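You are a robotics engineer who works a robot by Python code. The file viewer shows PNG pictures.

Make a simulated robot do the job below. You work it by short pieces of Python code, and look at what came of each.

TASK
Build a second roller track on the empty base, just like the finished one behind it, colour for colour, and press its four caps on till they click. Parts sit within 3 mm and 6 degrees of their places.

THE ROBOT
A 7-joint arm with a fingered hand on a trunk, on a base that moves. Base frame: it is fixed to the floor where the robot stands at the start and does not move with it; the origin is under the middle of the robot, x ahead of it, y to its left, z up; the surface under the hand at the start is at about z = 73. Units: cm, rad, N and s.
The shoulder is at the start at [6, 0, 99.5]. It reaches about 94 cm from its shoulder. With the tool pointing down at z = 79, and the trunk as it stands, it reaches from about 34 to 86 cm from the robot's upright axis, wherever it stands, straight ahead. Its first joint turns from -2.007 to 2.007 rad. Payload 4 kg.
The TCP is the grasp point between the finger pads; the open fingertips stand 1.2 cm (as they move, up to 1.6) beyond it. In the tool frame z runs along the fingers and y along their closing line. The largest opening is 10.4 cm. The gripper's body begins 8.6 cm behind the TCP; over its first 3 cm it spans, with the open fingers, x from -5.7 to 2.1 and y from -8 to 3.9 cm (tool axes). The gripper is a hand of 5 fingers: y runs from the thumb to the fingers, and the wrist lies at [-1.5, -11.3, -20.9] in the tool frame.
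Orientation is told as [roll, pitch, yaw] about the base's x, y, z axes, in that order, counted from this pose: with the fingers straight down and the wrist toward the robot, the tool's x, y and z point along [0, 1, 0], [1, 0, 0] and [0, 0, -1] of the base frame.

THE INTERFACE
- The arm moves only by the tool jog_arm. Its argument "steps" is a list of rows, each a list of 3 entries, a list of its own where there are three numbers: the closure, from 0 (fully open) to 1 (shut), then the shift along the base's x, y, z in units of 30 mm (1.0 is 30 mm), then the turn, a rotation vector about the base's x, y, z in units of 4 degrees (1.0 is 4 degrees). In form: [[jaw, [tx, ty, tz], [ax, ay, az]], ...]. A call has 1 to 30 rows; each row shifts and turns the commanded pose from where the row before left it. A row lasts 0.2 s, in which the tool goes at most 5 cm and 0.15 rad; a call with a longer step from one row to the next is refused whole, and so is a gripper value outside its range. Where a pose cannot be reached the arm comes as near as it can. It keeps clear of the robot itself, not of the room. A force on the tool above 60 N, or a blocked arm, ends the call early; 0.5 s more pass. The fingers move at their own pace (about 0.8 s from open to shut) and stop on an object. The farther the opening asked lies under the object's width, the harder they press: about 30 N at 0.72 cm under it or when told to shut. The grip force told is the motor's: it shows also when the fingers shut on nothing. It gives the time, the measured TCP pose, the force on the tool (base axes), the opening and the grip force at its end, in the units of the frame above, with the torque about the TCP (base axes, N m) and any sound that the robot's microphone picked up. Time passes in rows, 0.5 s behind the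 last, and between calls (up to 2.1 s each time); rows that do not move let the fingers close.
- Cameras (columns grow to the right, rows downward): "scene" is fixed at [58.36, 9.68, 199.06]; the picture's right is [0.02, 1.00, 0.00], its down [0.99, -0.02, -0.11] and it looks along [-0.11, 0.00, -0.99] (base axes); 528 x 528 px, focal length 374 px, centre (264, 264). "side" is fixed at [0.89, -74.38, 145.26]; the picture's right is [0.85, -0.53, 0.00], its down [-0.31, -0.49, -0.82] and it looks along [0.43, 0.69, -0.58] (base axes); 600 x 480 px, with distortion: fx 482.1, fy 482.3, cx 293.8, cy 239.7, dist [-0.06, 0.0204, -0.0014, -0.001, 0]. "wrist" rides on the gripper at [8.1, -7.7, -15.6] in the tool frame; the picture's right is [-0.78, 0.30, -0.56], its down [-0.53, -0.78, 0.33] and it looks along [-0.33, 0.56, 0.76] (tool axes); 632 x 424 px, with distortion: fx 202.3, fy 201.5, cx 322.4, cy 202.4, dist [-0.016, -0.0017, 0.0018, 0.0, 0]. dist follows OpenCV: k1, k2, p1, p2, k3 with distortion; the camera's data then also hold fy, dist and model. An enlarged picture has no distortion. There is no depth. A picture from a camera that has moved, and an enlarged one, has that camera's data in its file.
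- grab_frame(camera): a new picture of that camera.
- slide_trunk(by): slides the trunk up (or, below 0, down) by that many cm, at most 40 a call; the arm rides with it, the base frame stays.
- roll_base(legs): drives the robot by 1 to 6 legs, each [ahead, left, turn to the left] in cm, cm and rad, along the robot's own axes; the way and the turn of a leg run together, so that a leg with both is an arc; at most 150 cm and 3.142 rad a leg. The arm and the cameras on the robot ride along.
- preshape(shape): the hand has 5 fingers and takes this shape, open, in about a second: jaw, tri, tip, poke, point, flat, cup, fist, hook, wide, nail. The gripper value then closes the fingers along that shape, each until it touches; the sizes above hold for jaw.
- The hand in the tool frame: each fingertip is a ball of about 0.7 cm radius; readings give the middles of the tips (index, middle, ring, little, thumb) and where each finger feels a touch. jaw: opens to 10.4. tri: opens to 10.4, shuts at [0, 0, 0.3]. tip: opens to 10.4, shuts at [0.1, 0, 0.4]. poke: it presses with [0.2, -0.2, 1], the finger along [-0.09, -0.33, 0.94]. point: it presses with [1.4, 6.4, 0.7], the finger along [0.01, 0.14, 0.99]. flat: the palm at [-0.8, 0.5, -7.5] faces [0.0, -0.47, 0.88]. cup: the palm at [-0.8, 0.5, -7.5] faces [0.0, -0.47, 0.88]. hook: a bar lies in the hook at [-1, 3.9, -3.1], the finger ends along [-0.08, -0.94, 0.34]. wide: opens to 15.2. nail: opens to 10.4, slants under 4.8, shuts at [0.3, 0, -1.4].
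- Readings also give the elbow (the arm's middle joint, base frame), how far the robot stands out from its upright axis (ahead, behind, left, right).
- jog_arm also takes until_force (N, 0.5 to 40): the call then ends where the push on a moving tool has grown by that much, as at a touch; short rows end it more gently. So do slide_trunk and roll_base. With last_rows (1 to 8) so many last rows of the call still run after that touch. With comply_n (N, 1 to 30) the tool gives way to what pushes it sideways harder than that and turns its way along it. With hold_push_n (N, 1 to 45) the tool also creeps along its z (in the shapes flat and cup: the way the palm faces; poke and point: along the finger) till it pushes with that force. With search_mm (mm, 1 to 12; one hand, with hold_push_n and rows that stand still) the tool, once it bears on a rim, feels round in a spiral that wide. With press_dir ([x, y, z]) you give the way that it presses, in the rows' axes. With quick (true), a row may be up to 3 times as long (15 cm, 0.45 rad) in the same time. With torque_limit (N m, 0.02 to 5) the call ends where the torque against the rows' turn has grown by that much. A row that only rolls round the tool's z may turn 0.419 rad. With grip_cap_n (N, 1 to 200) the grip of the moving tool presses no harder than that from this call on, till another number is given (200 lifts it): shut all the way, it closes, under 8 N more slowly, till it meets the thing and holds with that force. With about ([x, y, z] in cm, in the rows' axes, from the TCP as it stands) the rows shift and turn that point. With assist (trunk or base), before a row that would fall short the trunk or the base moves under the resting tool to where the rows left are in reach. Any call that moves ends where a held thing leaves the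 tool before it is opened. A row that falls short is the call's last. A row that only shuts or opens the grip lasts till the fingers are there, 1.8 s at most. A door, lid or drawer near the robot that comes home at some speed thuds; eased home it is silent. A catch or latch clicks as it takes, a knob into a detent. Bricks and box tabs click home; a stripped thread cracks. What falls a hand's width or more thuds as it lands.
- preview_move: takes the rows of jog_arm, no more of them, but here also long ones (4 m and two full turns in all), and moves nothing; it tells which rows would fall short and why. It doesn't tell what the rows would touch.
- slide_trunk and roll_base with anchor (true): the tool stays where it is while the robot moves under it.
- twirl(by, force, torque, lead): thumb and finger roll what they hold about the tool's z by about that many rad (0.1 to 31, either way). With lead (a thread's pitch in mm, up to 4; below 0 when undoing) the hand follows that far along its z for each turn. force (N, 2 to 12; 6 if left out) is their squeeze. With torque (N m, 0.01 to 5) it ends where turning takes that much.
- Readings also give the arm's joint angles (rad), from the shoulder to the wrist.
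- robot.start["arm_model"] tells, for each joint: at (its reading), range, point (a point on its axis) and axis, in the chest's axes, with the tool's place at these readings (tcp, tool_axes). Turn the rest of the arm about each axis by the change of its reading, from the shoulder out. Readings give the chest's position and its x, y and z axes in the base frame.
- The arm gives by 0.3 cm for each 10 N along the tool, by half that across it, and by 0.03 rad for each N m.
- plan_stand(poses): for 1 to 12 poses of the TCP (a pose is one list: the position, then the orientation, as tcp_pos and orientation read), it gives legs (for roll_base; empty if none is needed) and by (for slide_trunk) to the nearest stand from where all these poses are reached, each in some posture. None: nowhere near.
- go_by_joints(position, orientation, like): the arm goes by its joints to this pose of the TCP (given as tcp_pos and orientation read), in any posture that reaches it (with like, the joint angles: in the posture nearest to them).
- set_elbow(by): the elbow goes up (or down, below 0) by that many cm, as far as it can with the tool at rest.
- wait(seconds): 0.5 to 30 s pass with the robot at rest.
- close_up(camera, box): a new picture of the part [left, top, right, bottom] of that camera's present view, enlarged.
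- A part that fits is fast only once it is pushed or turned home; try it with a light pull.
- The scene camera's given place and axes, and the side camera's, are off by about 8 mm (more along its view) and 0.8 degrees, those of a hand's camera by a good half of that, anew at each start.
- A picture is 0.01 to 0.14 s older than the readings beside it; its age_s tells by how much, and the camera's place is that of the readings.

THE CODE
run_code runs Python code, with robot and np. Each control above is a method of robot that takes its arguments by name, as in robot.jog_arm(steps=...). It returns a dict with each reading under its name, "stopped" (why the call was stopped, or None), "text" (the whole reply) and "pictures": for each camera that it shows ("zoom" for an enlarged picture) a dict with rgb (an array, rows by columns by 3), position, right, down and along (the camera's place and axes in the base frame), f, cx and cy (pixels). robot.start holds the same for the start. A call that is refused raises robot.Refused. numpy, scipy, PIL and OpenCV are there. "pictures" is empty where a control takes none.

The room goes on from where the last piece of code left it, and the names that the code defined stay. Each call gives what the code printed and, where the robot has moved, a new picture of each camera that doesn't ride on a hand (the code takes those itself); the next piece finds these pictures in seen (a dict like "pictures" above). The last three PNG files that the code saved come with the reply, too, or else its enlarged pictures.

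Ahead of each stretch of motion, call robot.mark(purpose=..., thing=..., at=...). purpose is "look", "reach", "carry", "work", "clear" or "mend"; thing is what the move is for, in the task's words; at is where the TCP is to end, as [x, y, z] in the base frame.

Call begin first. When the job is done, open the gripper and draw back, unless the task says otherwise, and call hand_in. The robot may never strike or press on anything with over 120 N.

Request:
begin()

```text
The code runs in /workdir/runs/start0.
clock: 0.0
tcp_pos: [44.08, 22.37, 100.66]
orientation: [-0.002, 0.0, -0.001]
force: [0.7, -0.4, 1.2]
ft_torque: [0.0, 0.01, -0.01]
opening: 10.35
finger_force: 0.1
shape: jaw
fingertips: [[0.66, 5.84, 0.29], [-1.17, 5.85, 0.32], [-2.85, 5.87, 0.05], [-4.3, 5.73, -1.91], [0.0, -5.9, 0.18]]
joint angles: [-0.365, 0.035, 0.304, 1.913, -0.592, 0.752, 1.014]
elbow: [7.41, 0.52, 134.64]
trunk travel left (down, up): [-57.5, 41.5]
robot x, y, heading: [-0.08, 0.21, 0.003]
stands out: [51.6, 27.6, 27.6, 27.6]
chest position: [0.09, 0.11, 99.51]
chest axes: [[1.0, 0.0, -0.0007], [0.0, 1.0, -0.0011], [0.0007, 0.0011, 1.0]]
at 0 s; pictures: scene, side
```

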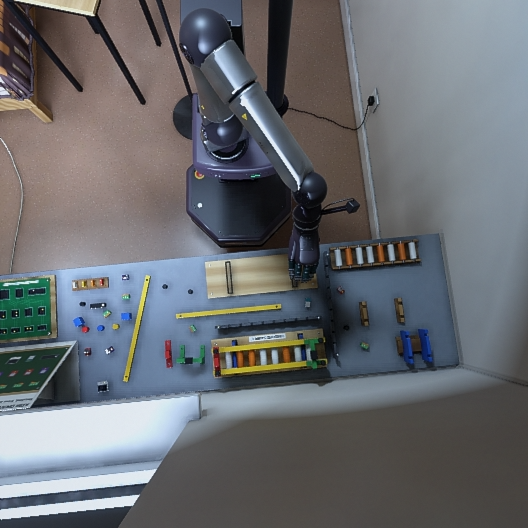

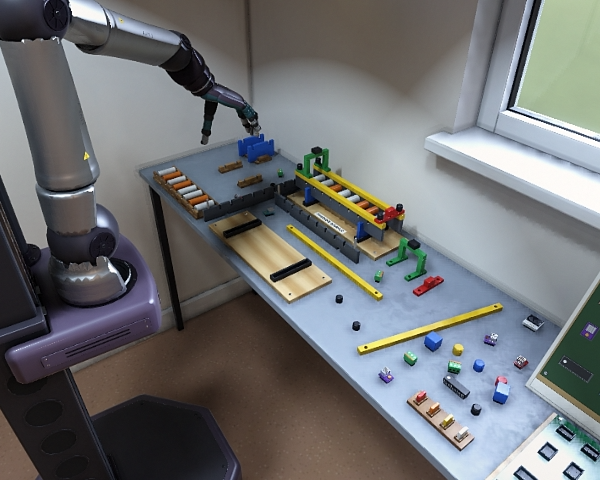

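```python
import os, json
from PIL import Image
print(robot.start.keys())
print(robot.start['arm_model'])
for k,v in robot.start['pictures'].items():
    print(k,{a:b for a,b in v.items() if a!='rgb'})
def save(p,name,scale=1):
    im=Image.fromarray(p['rgb'] if isinstance(p,dict) else p)
    if scale!=1: im=im.resize((int(im.width*scale),int(im.height*scale)),Image.LANCZOS)
    im.save(name)
Z={}
def cu(cam,box,name):
    r=robot.close_up(camera=cam,box=box)
    p=r['pictures']['zoom']; Z[name]=p
    save(p,name+'.png')
    print(name,p['rgb'].shape,{a:b for a,b in p.items() if a!='rgb'})
    return p
cu('scene',[200,300,340,400],'a1')
cu('side',[270,130,430,280],'a2')
cu('scene',[320,225,460,385],'a3')
```

```text
dict_keys(['stopped', 'text', 'clock', 'tcp_pos', 'orientation', 'force', 'ft_torque', 'opening', 'finger_force', 'shape', 'fingertips', 'joint angles', 'elbow', 'trunk travel left (down, up)', 'robot x, y, heading', 'stands out', 'chest position', 'chest axes', 'pictures', 'arm_model'])
{'at': [-0.36442, 0.03456, 0.30456, 1.91253, -0.59236, 0.75206, 1.01404], 'range': [[-1.95477, 1.95477], [-0.31416, 2.70526], [-2.56563, 2.56563], [0.03491, 2.6529], [-2.86234, 2.86234], [-2.00713, 2.00713], [-3.00197, 3.00197]], 'point': [[5.94, -0.1, -9.98], [5.93, -0.11, 0.02], [6.26, 0.01, 10.51], [7.04, 0.28, 35.0], [15.19, 6.78, 30.91], [32.52, 20.6, 22.23], [36.74, 20.6, 16.64]], 'axis': [[0.0007, 0.0011, -1.0], [-0.3564, 0.9343, 0.0008], [0.0316, 0.0112, 0.9994], [-0.62, 0.7845, 0.0108], [0.728, 0.5804, -0.3648], [-0.6777, 0.529, -0.5108], [0.6024, 0.001, -0.7982]], 'slides': [False, False, False, False, False, False, False], 'tcp': [43.88, 22.12, 1.31], 'tool_axes': [[-0.0001, 1.0, 0.0012], [1.0, 0.0001, 0.0007], [0.0007, 0.0012, -1.0]]}
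scene {'position': array([ 58.36,   9.68, 199.06]), 'right': array([0.0171, 0.9999, 0.    ]), 'down': array([ 0.9937, -0.017 , -0.1108]), 'along': array([-0.1108,  0.0019, -0.9938]), 'f': 373.7, 'cx': 264.0, 'cy': 264.0, 'age_s': 0.068}
wrist {'position': array([ 36.23,  30.58, 116.17]), 'right': array([ 0.2975, -0.7753,  0.5572]), 'down': array([-0.776 , -0.5363, -0.3319]), 'along': array([ 0.5561, -0.3337, -0.7611]), 'f': 202.3, 'cx': 322.4, 'cy': 202.4, 'fy': 201.5, 'dist': array([-0.016 , -0.0017,  0.0018,  0.    ,  0.    ]), 'model': 'radial', 'age_s': 0.033}
side {'position': array([  0.89, -74.38, 145.26]), 'right': array([ 0.8493, -0.5279,  0.    ]), 'down': array([-0.3058, -0.492 , -0.8152]), 'along': array([ 0.4303,  0.6923, -0.5792]), 'f': 482.1, 'cx': 293.8, 'cy': 239.7, 'fy': 482.3, 'dist': array([-0.06  ,  0.0204, -0.0014, -0.001 ,  0.    ]), 'model': 'radial', 'age_s': 0.069}
a1 (528, 528, 3) {'position': array([ 58.36,   9.68, 199.06]), 'right': array([0.0171, 0.9999, 0.    ]), 'down': array([ 0.9937, -0.017 , -0.1108]), 'along': array([-0.1108,  0.0019, -0.9938]), 'f': 1409.2, 'cx': 241.4, 'cy': -60.3, 'age_s': 0.068}
a2 (479, 600, 3) {'position': array([  0.89, -74.38, 145.26]), 'right': array([ 0.8493, -0.5279,  0.    ]), 'down': array([-0.3058, -0.492 , -0.8152]), 'along': array([ 0.4303,  0.6923, -0.5792]), 'f': 1529.2, 'cx': 119.9, 'cy': 350.0, 'age_s': 0.069}
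a3 (528, 528, 3) {'position': array([ 58.36,   9.68, 199.06]), 'right': array([0.0171, 0.9999, 0.    ]), 'down': array([ 0.9937, -0.017 , -0.1108]), 'along': array([-0.1108,  0.0019, -0.9938]), 'f': 1233.1, 'cx': -151.8, 'cy': 128.7, 'age_s': 0.068}
at 0 s; pictures: a1.png, a2.png, a3.png
```

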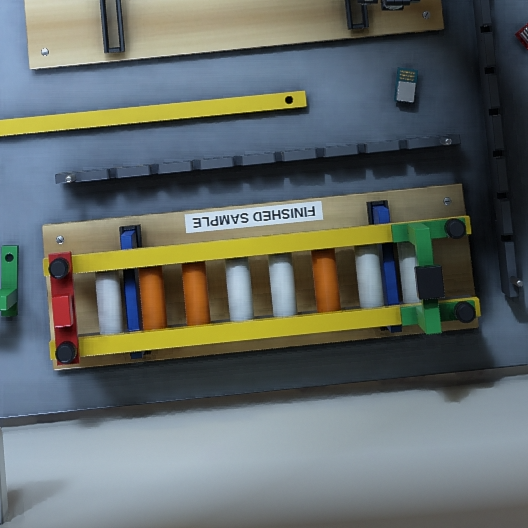

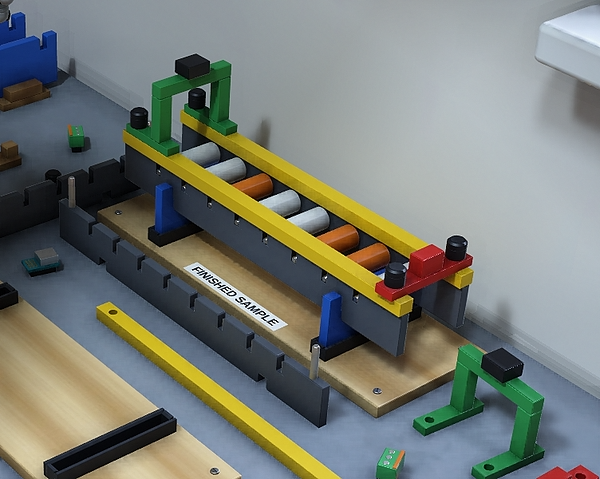

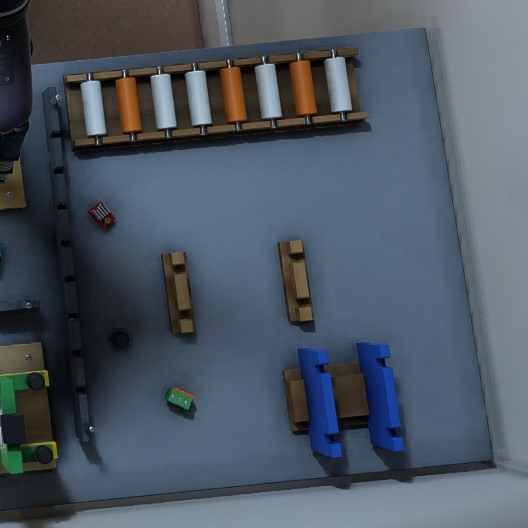

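```python
cu('side',[140,120,300,230],'a4')
cu('side',[200,190,350,310],'a5')
cu('side',[320,230,520,370],'a6')
```

```text
a4 (479, 600, 3) {'position': array([  0.89, -74.38, 145.26]), 'right': array([ 0.8493, -0.5279,  0.    ]), 'down': array([-0.3058, -0.492 , -0.8152]), 'along': array([ 0.4303,  0.6923, -0.5792]), 'f': 1793.5, 'cx': 576.5, 'cy': 481.5, 'age_s': 0.069}
a5 (479, 600, 3) {'position': array([  0.89, -74.38, 145.26]), 'right': array([ 0.8493, -0.5279,  0.    ]), 'down': array([-0.3058, -0.492 , -0.8152]), 'along': array([ 0.4303,  0.6923, -0.5792]), 'f': 1917.1, 'cx': 375.0, 'cy': 197.9, 'age_s': 0.069}
a6 (479, 600, 3) {'position': array([  0.89, -74.38, 145.26]), 'right': array([ 0.8493, -0.5279,  0.    ]), 'down': array([-0.3058, -0.492 , -0.8152]), 'along': array([ 0.4303,  0.6923, -0.5792]), 'f': 1415.9, 'cx': -77.1, 'cy': 58.4, 'age_s': 0.069}
at 0 s; pictures: a4.png, a5.png, a6.png
```

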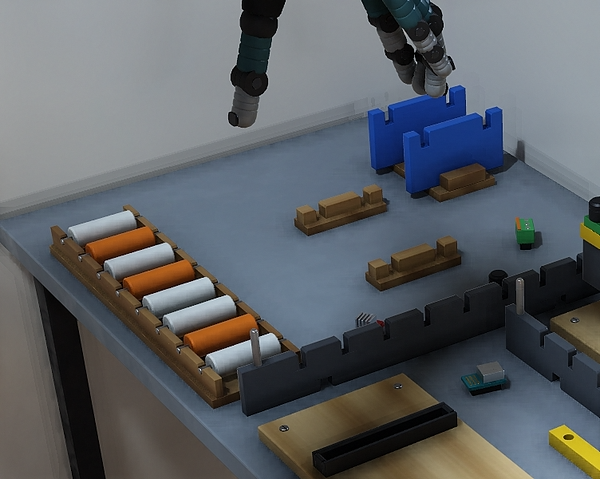

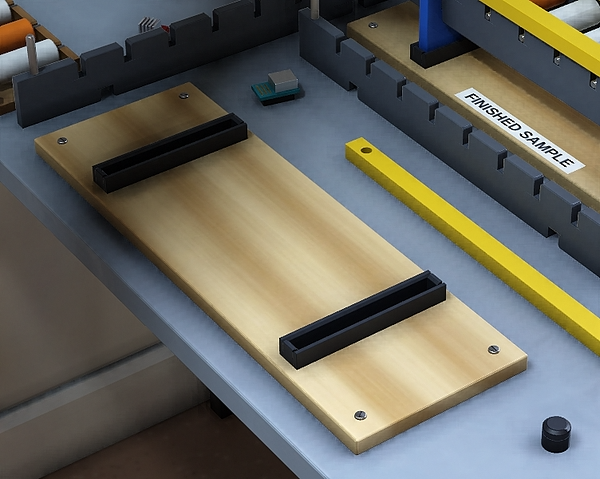

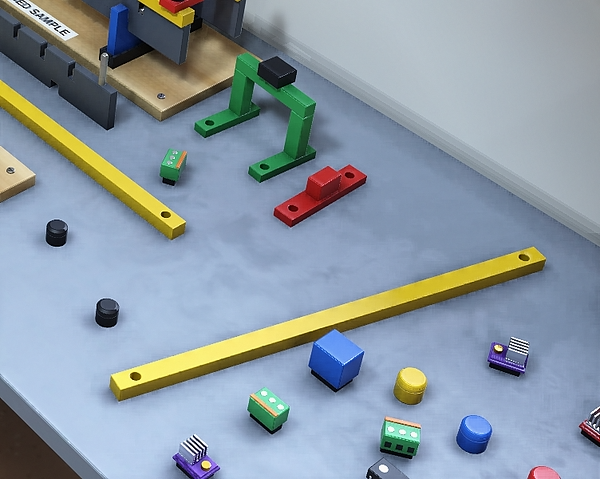

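```python
cu('scene',[60,260,220,400],'a7')
cu('scene',[195,240,335,340],'a8')
r=robot.grab_frame(camera='wrist'); save(r['pictures']['wrist'],'w0.png',1.6)
```

```text
a7 (528, 528, 3) {'position': array([ 58.36,   9.68, 199.06]), 'right': array([0.0171, 0.9999, 0.    ]), 'down': array([ 0.9937, -0.017 , -0.1108]), 'along': array([-0.1108,  0.0019, -0.9938]), 'f': 1233.1, 'cx': 673.2, 'cy': 46.2, 'age_s': 0.068}
a8 (528, 528, 3) {'position': array([ 58.36,   9.68, 199.06]), 'right': array([0.0171, 0.9999, 0.    ]), 'down': array([ 0.9937, -0.017 , -0.1108]), 'along': array([-0.1108,  0.0019, -0.9938]), 'f': 1409.2, 'cx': 260.2, 'cy': 165.9, 'age_s': 0.068}
at 0 s; pictures: a7.png, a8.png, w0.png
```

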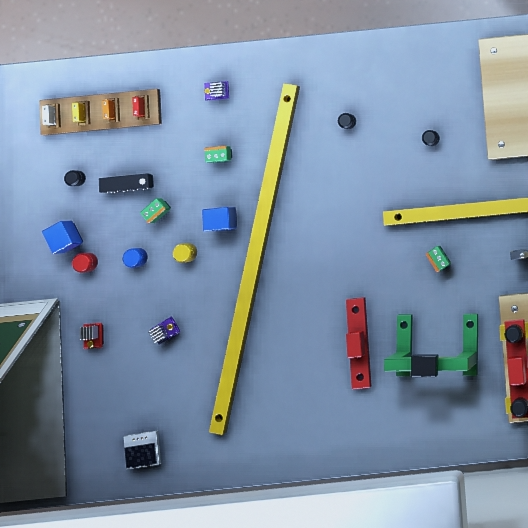

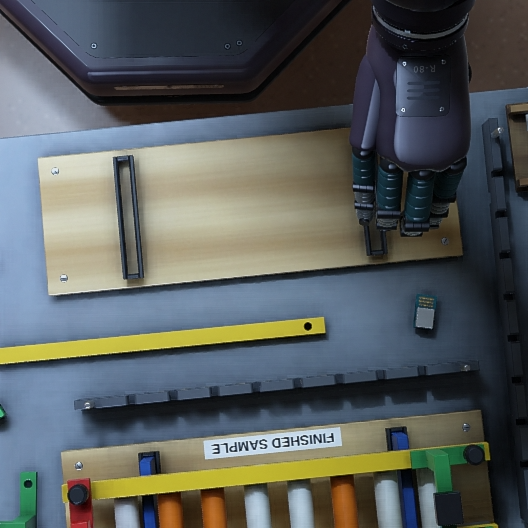

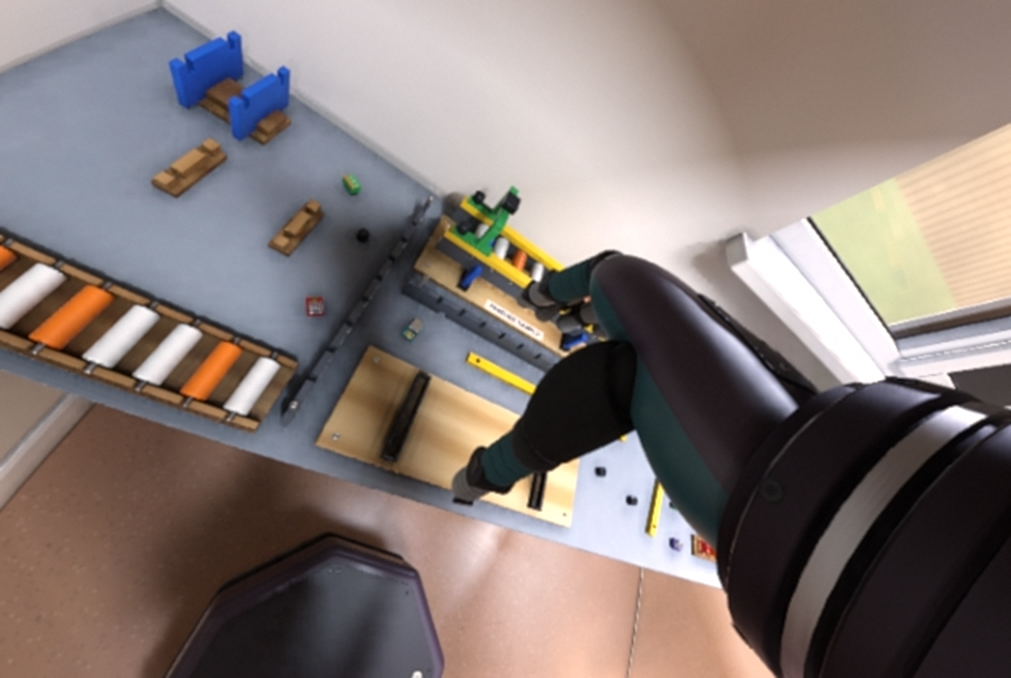

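```python
def cu(cam,box,name,scale=1.7,pr=False):
    r=robot.close_up(camera=cam,box=box)
    p=r['pictures']['zoom']; Z[name]=p
    save(p,name+'.png',scale)
    if pr: print(name,p['rgb'].shape,{a:b for a,b in p.items() if a!='rgb'})
    return p
cu('scene',[200,305,288,393],'b1',2)
cu('scene',[260,300,348,388],'b2',2)
cu('side',[275,135,375,215],'b3',2)
```

```text
at 0 s; pictures: b1.png, b2.png, b3.png
```

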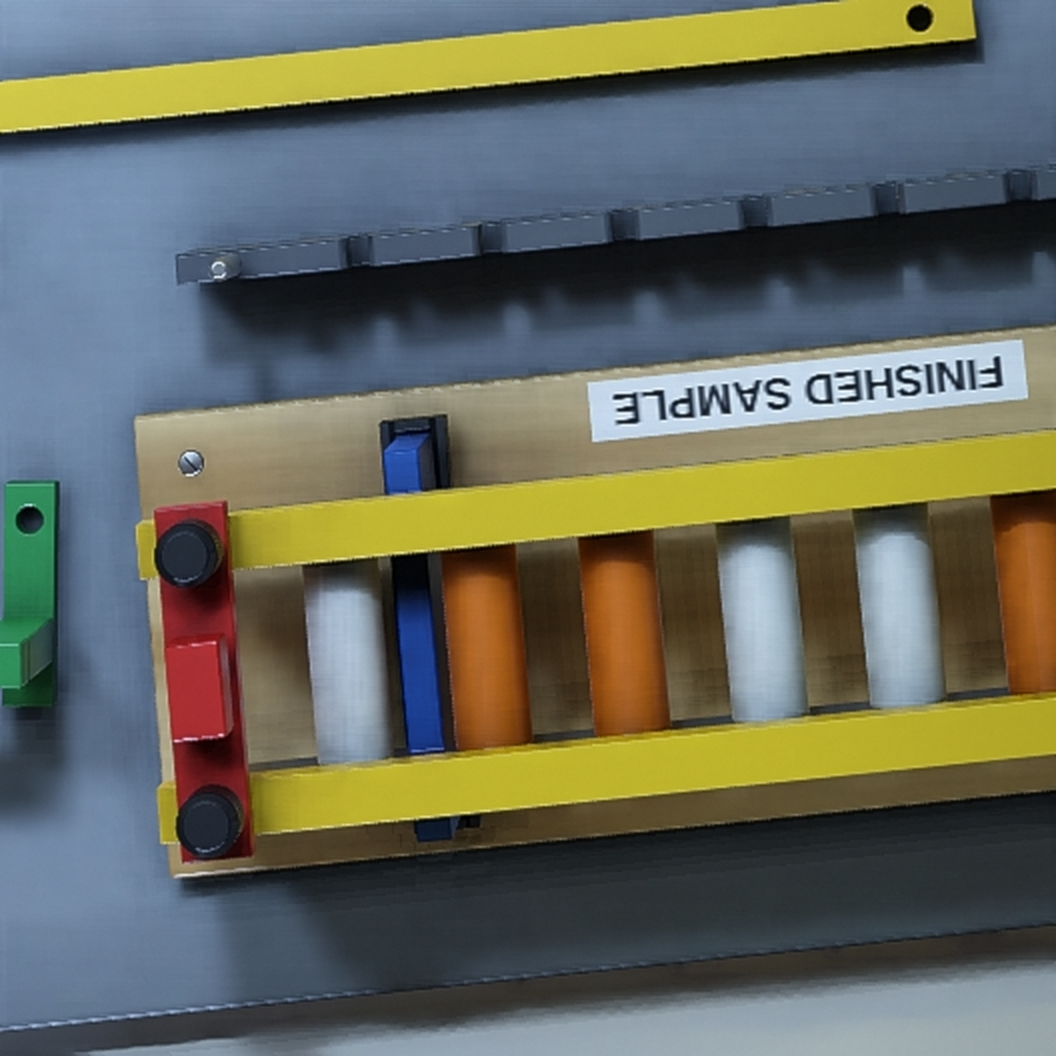

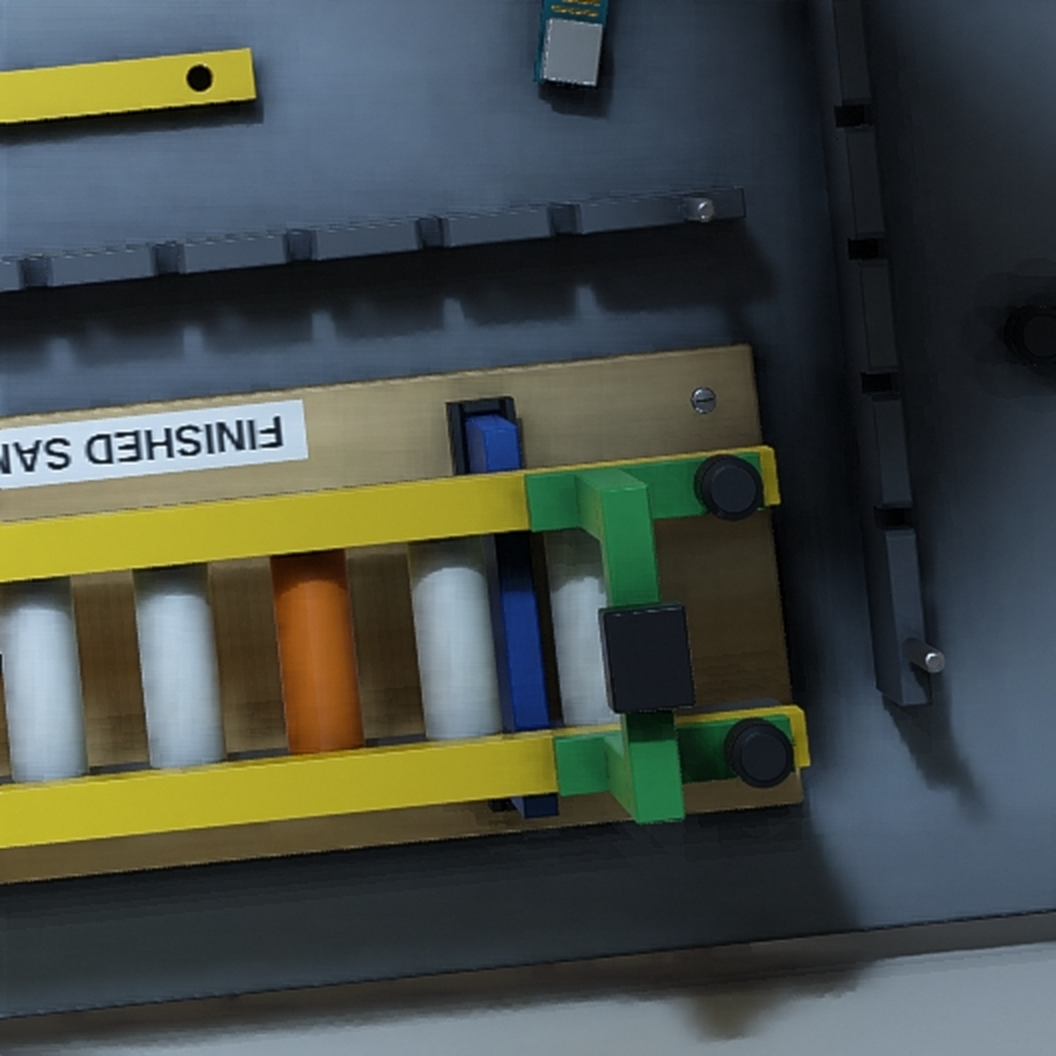

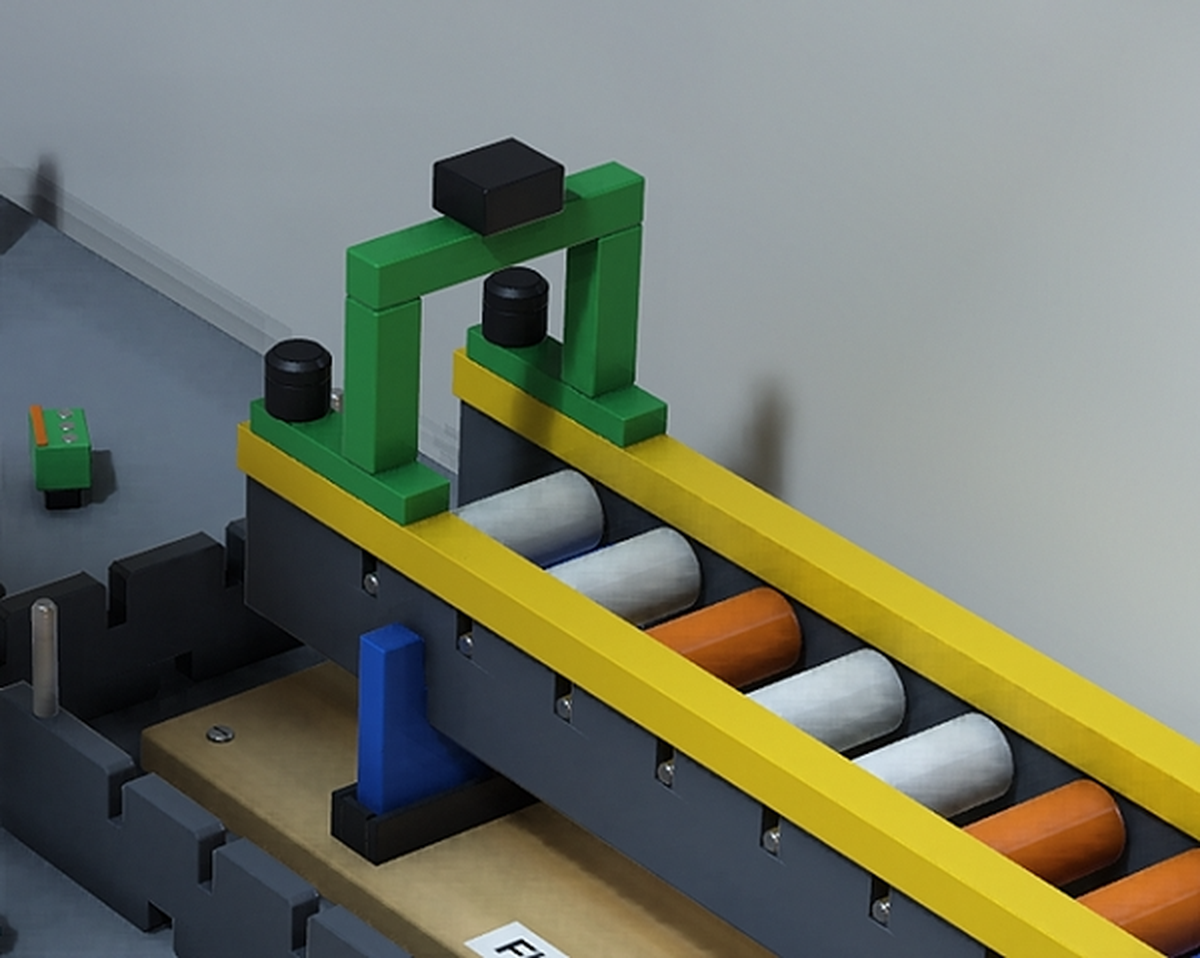

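```python
cu('side',[330,190,430,270],'b4',2)
cu('side',[205,115,305,195],'b5',2)
cu('side',[145,155,245,235],'b6',2)
```

```text
at 0 s; pictures: b4.png, b5.png, b6.png
```

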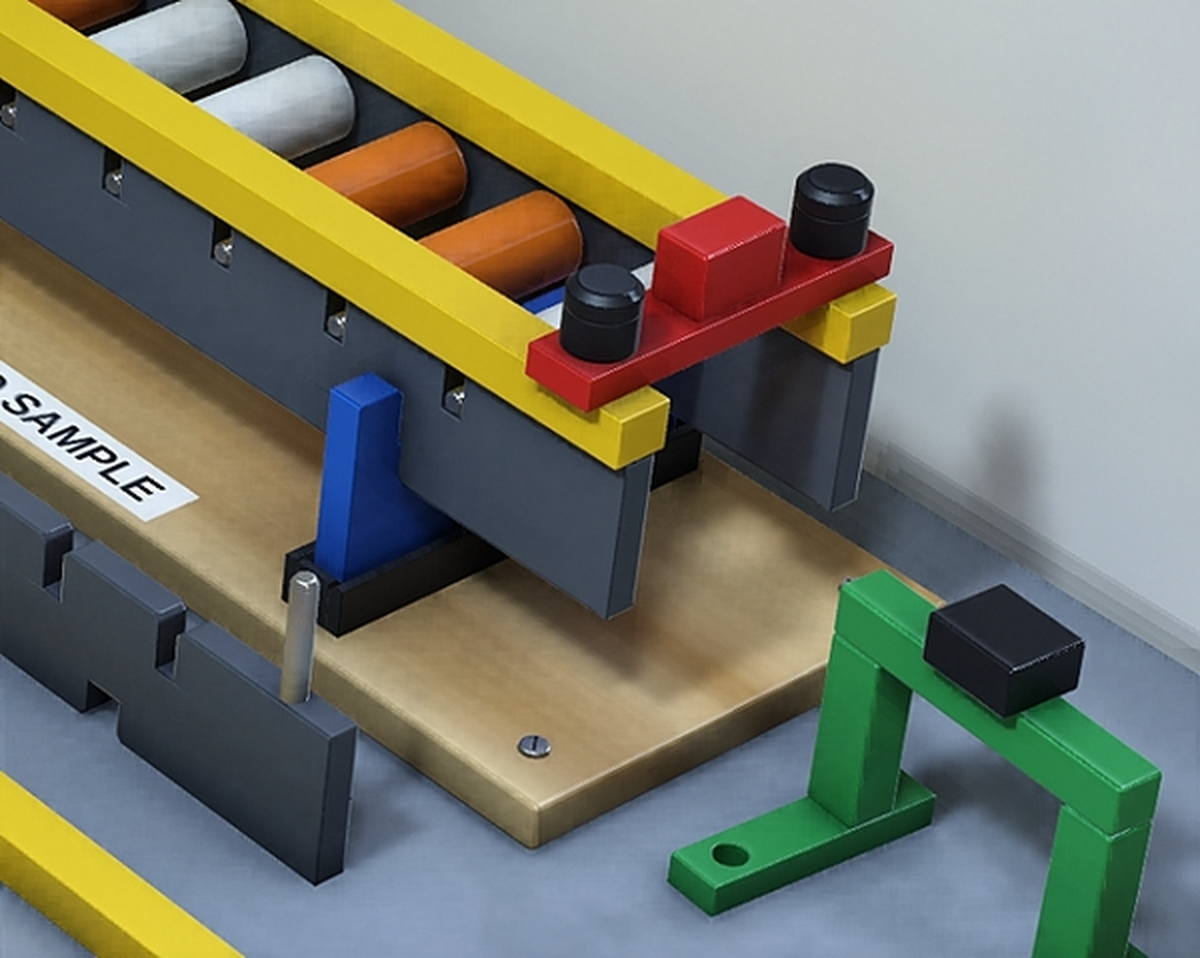

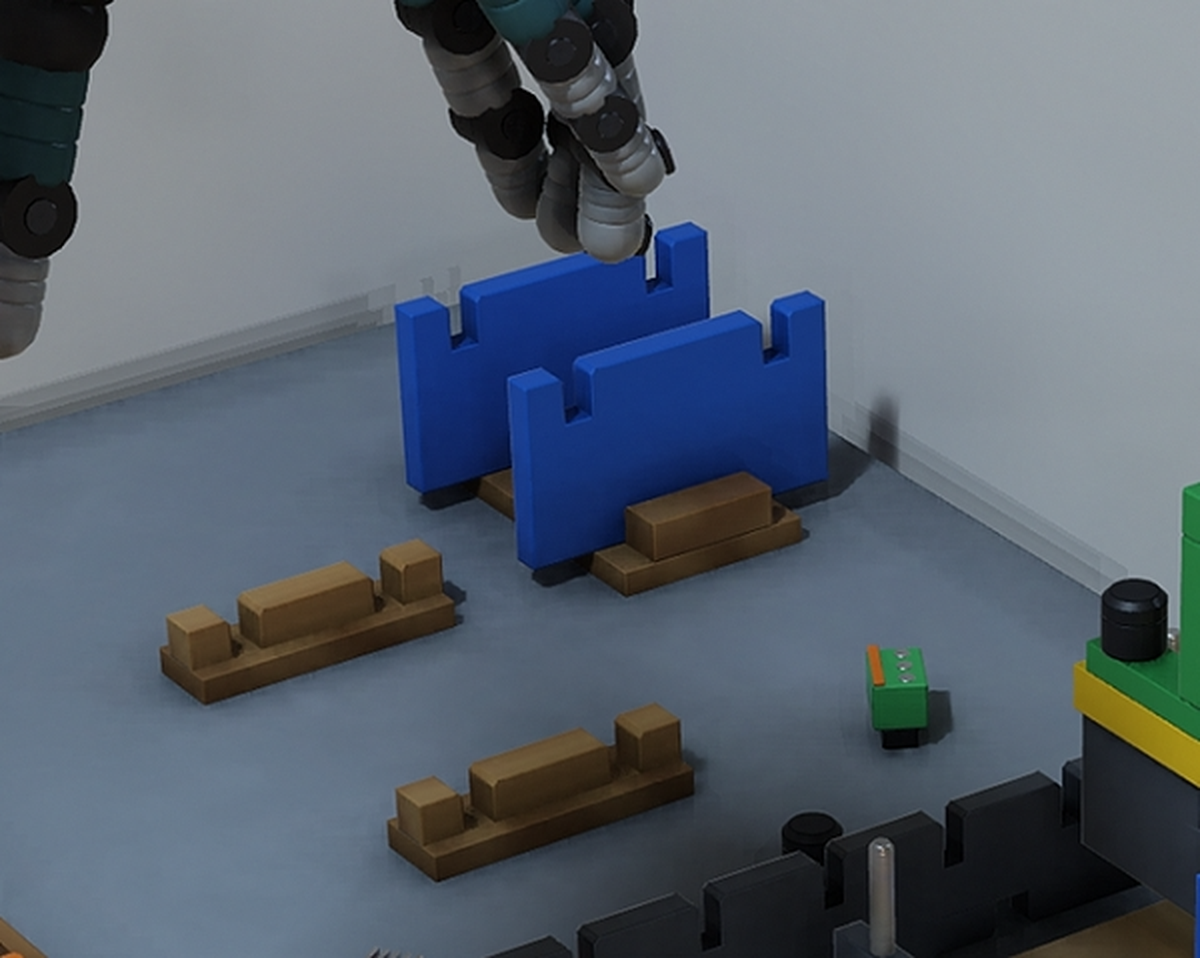

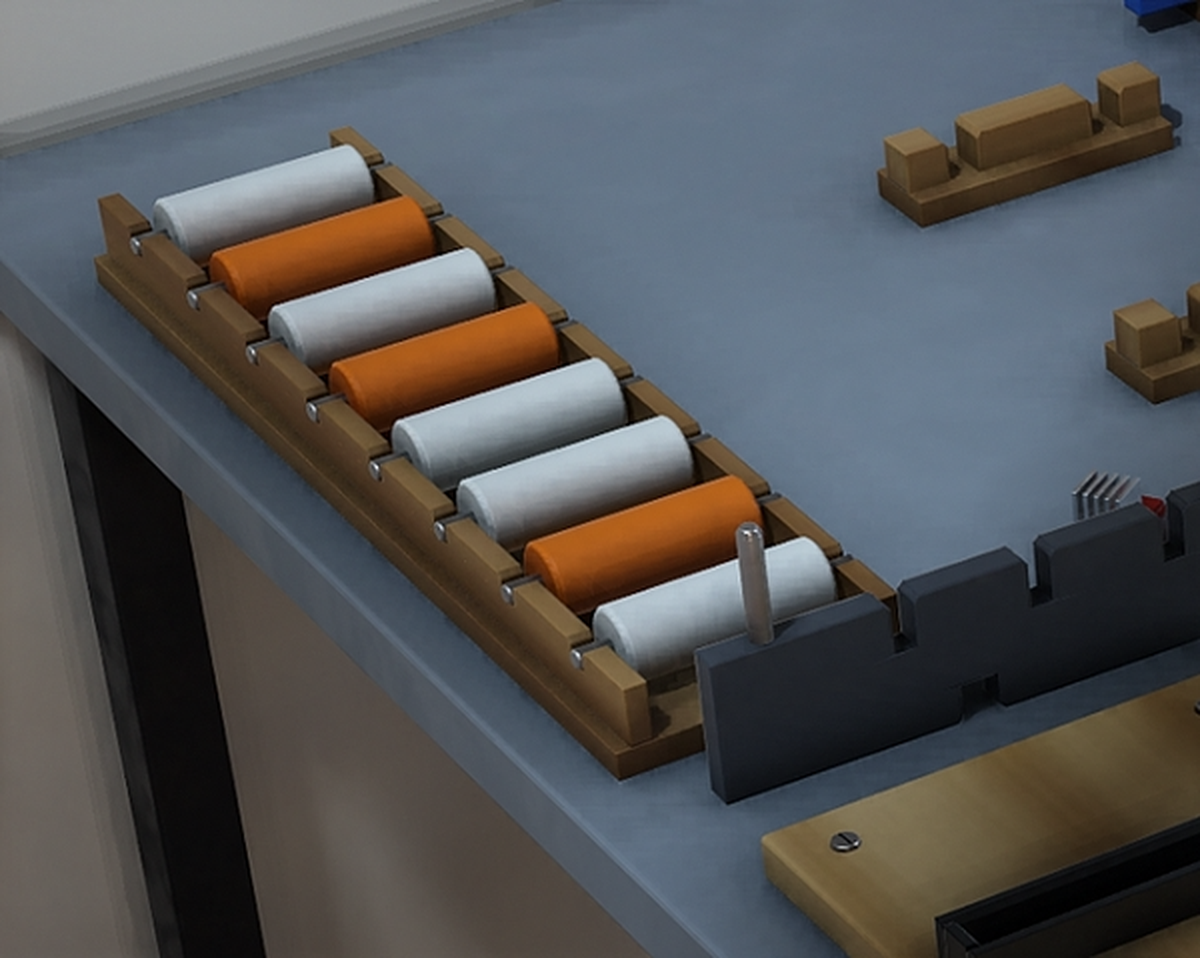

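```python
cu('scene',[195,240,283,328],'c1',2)
cu('scene',[265,225,353,313],'c2',2)
cu('side',[245,230,345,310],'c3',2)
```

```text
at 0 s; pictures: c1.png, c2.png, c3.png
```

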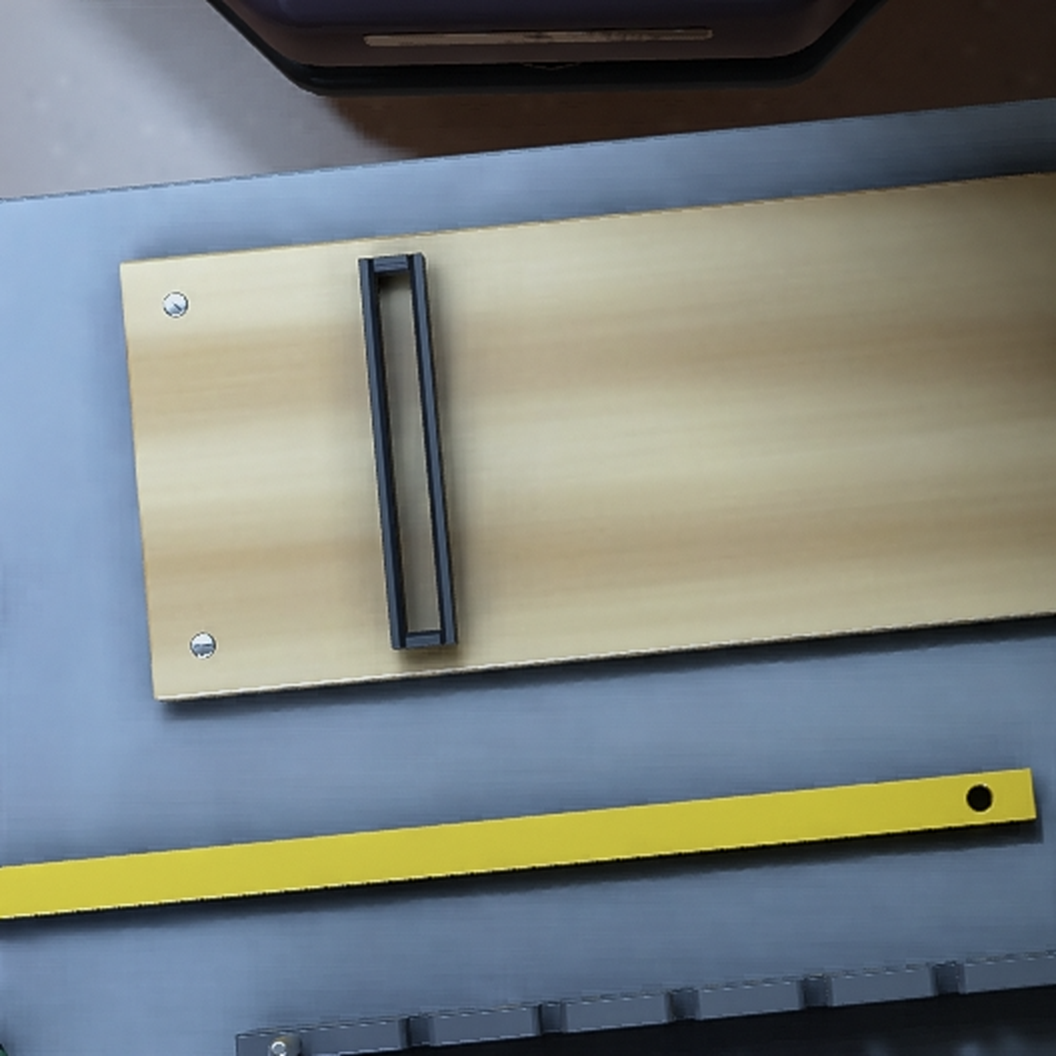

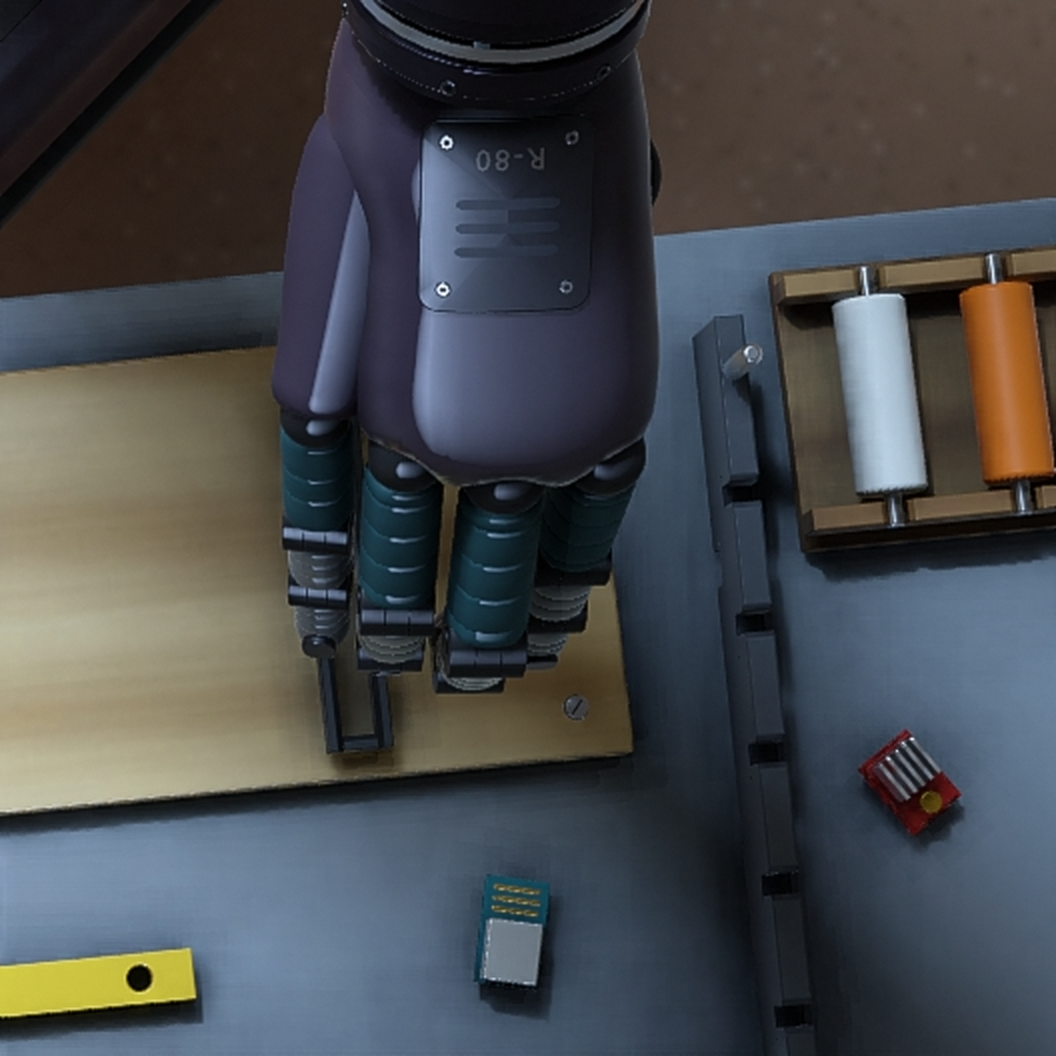

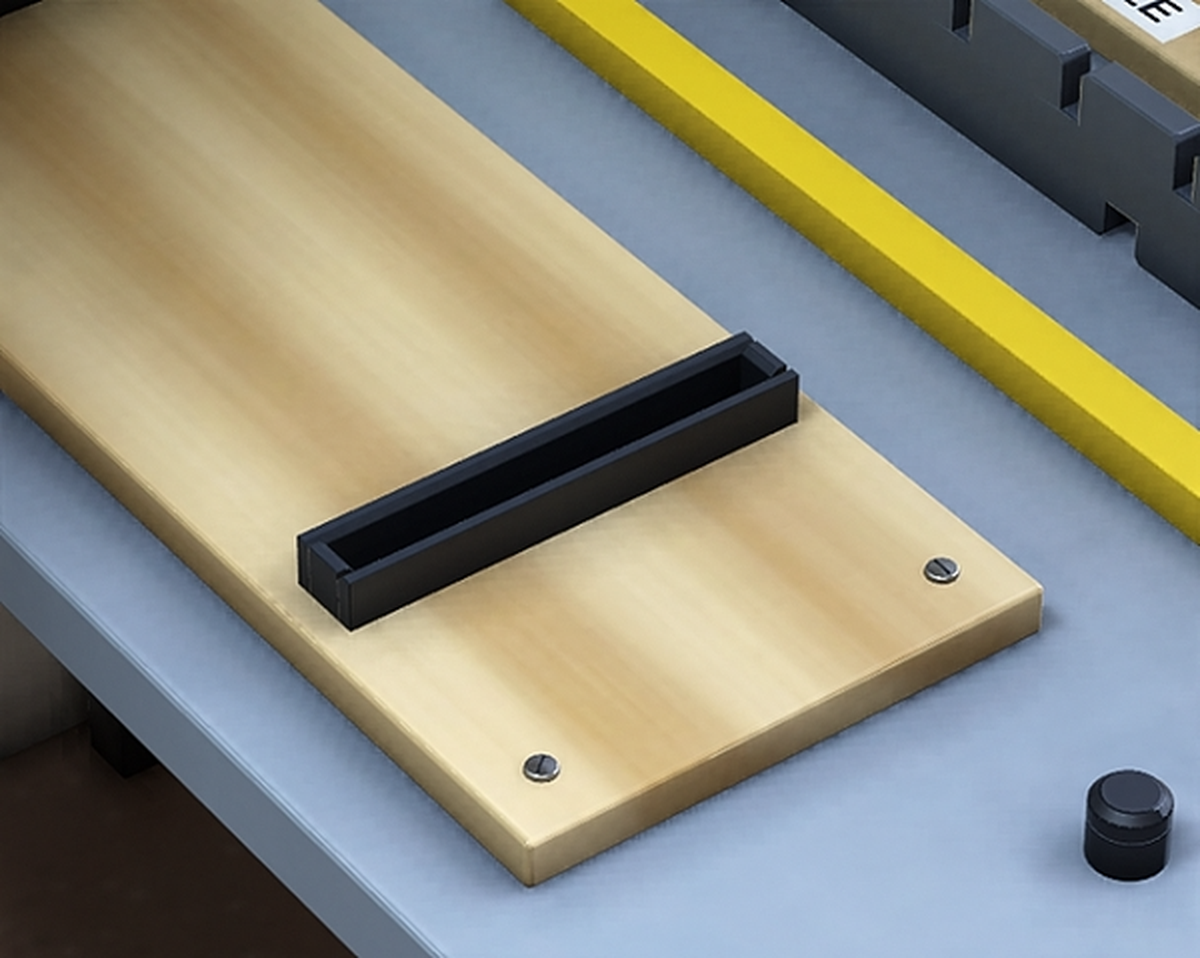

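```python
cu('scene',[135,270,223,358],'c4',2)
cu('scene',[60,260,148,348],'c5',2)
cu('side',[420,355,520,435],'c6',2)
```

```text
at 0 s; pictures: c4.png, c5.png, c6.png
```

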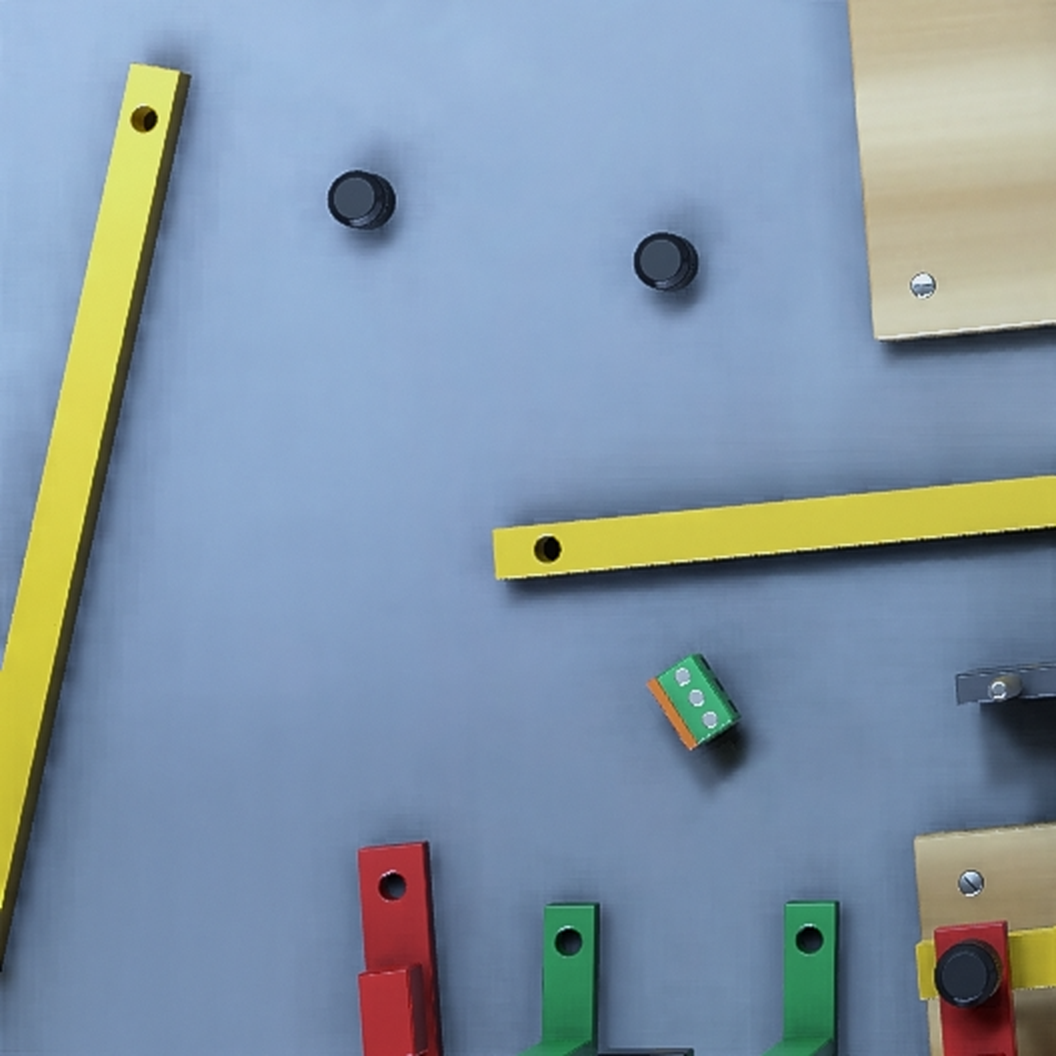

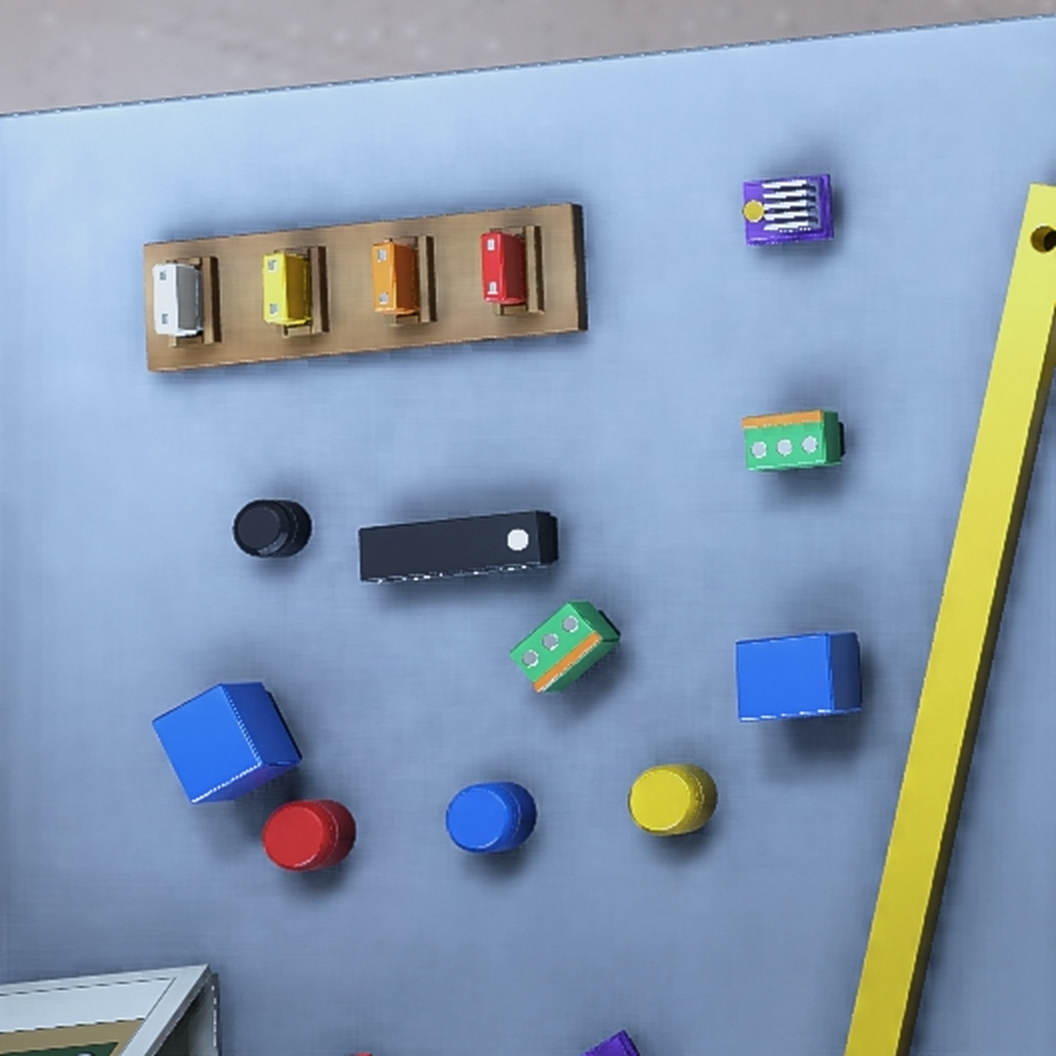

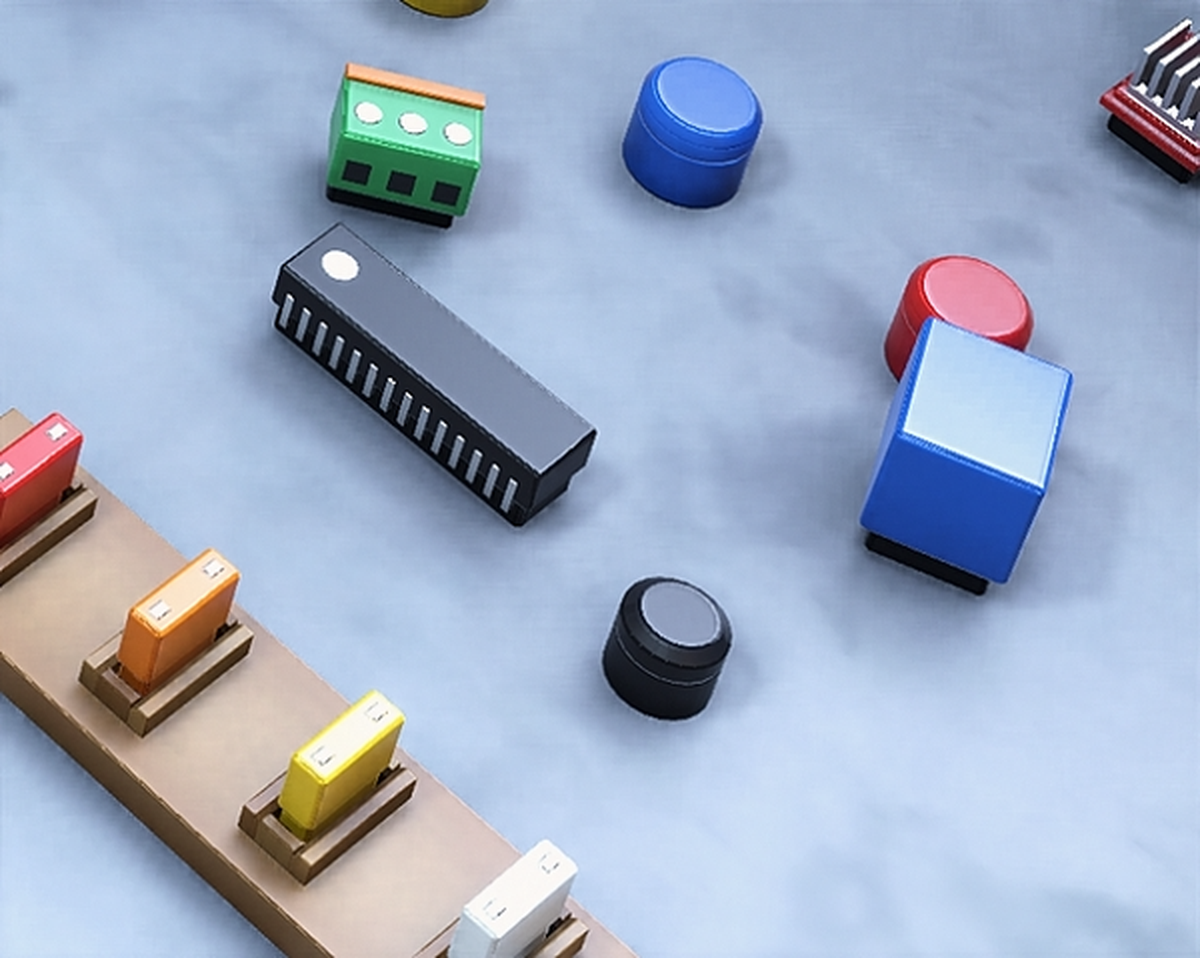

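```python
cu('scene',[360,290,448,378],'c7',2)
cu('scene',[332,215,420,303],'c8',2)
cu('side',[195,180,295,260],'c9',2)
```

```text
at 0 s; pictures: c7.png, c8.png, c9.png
```

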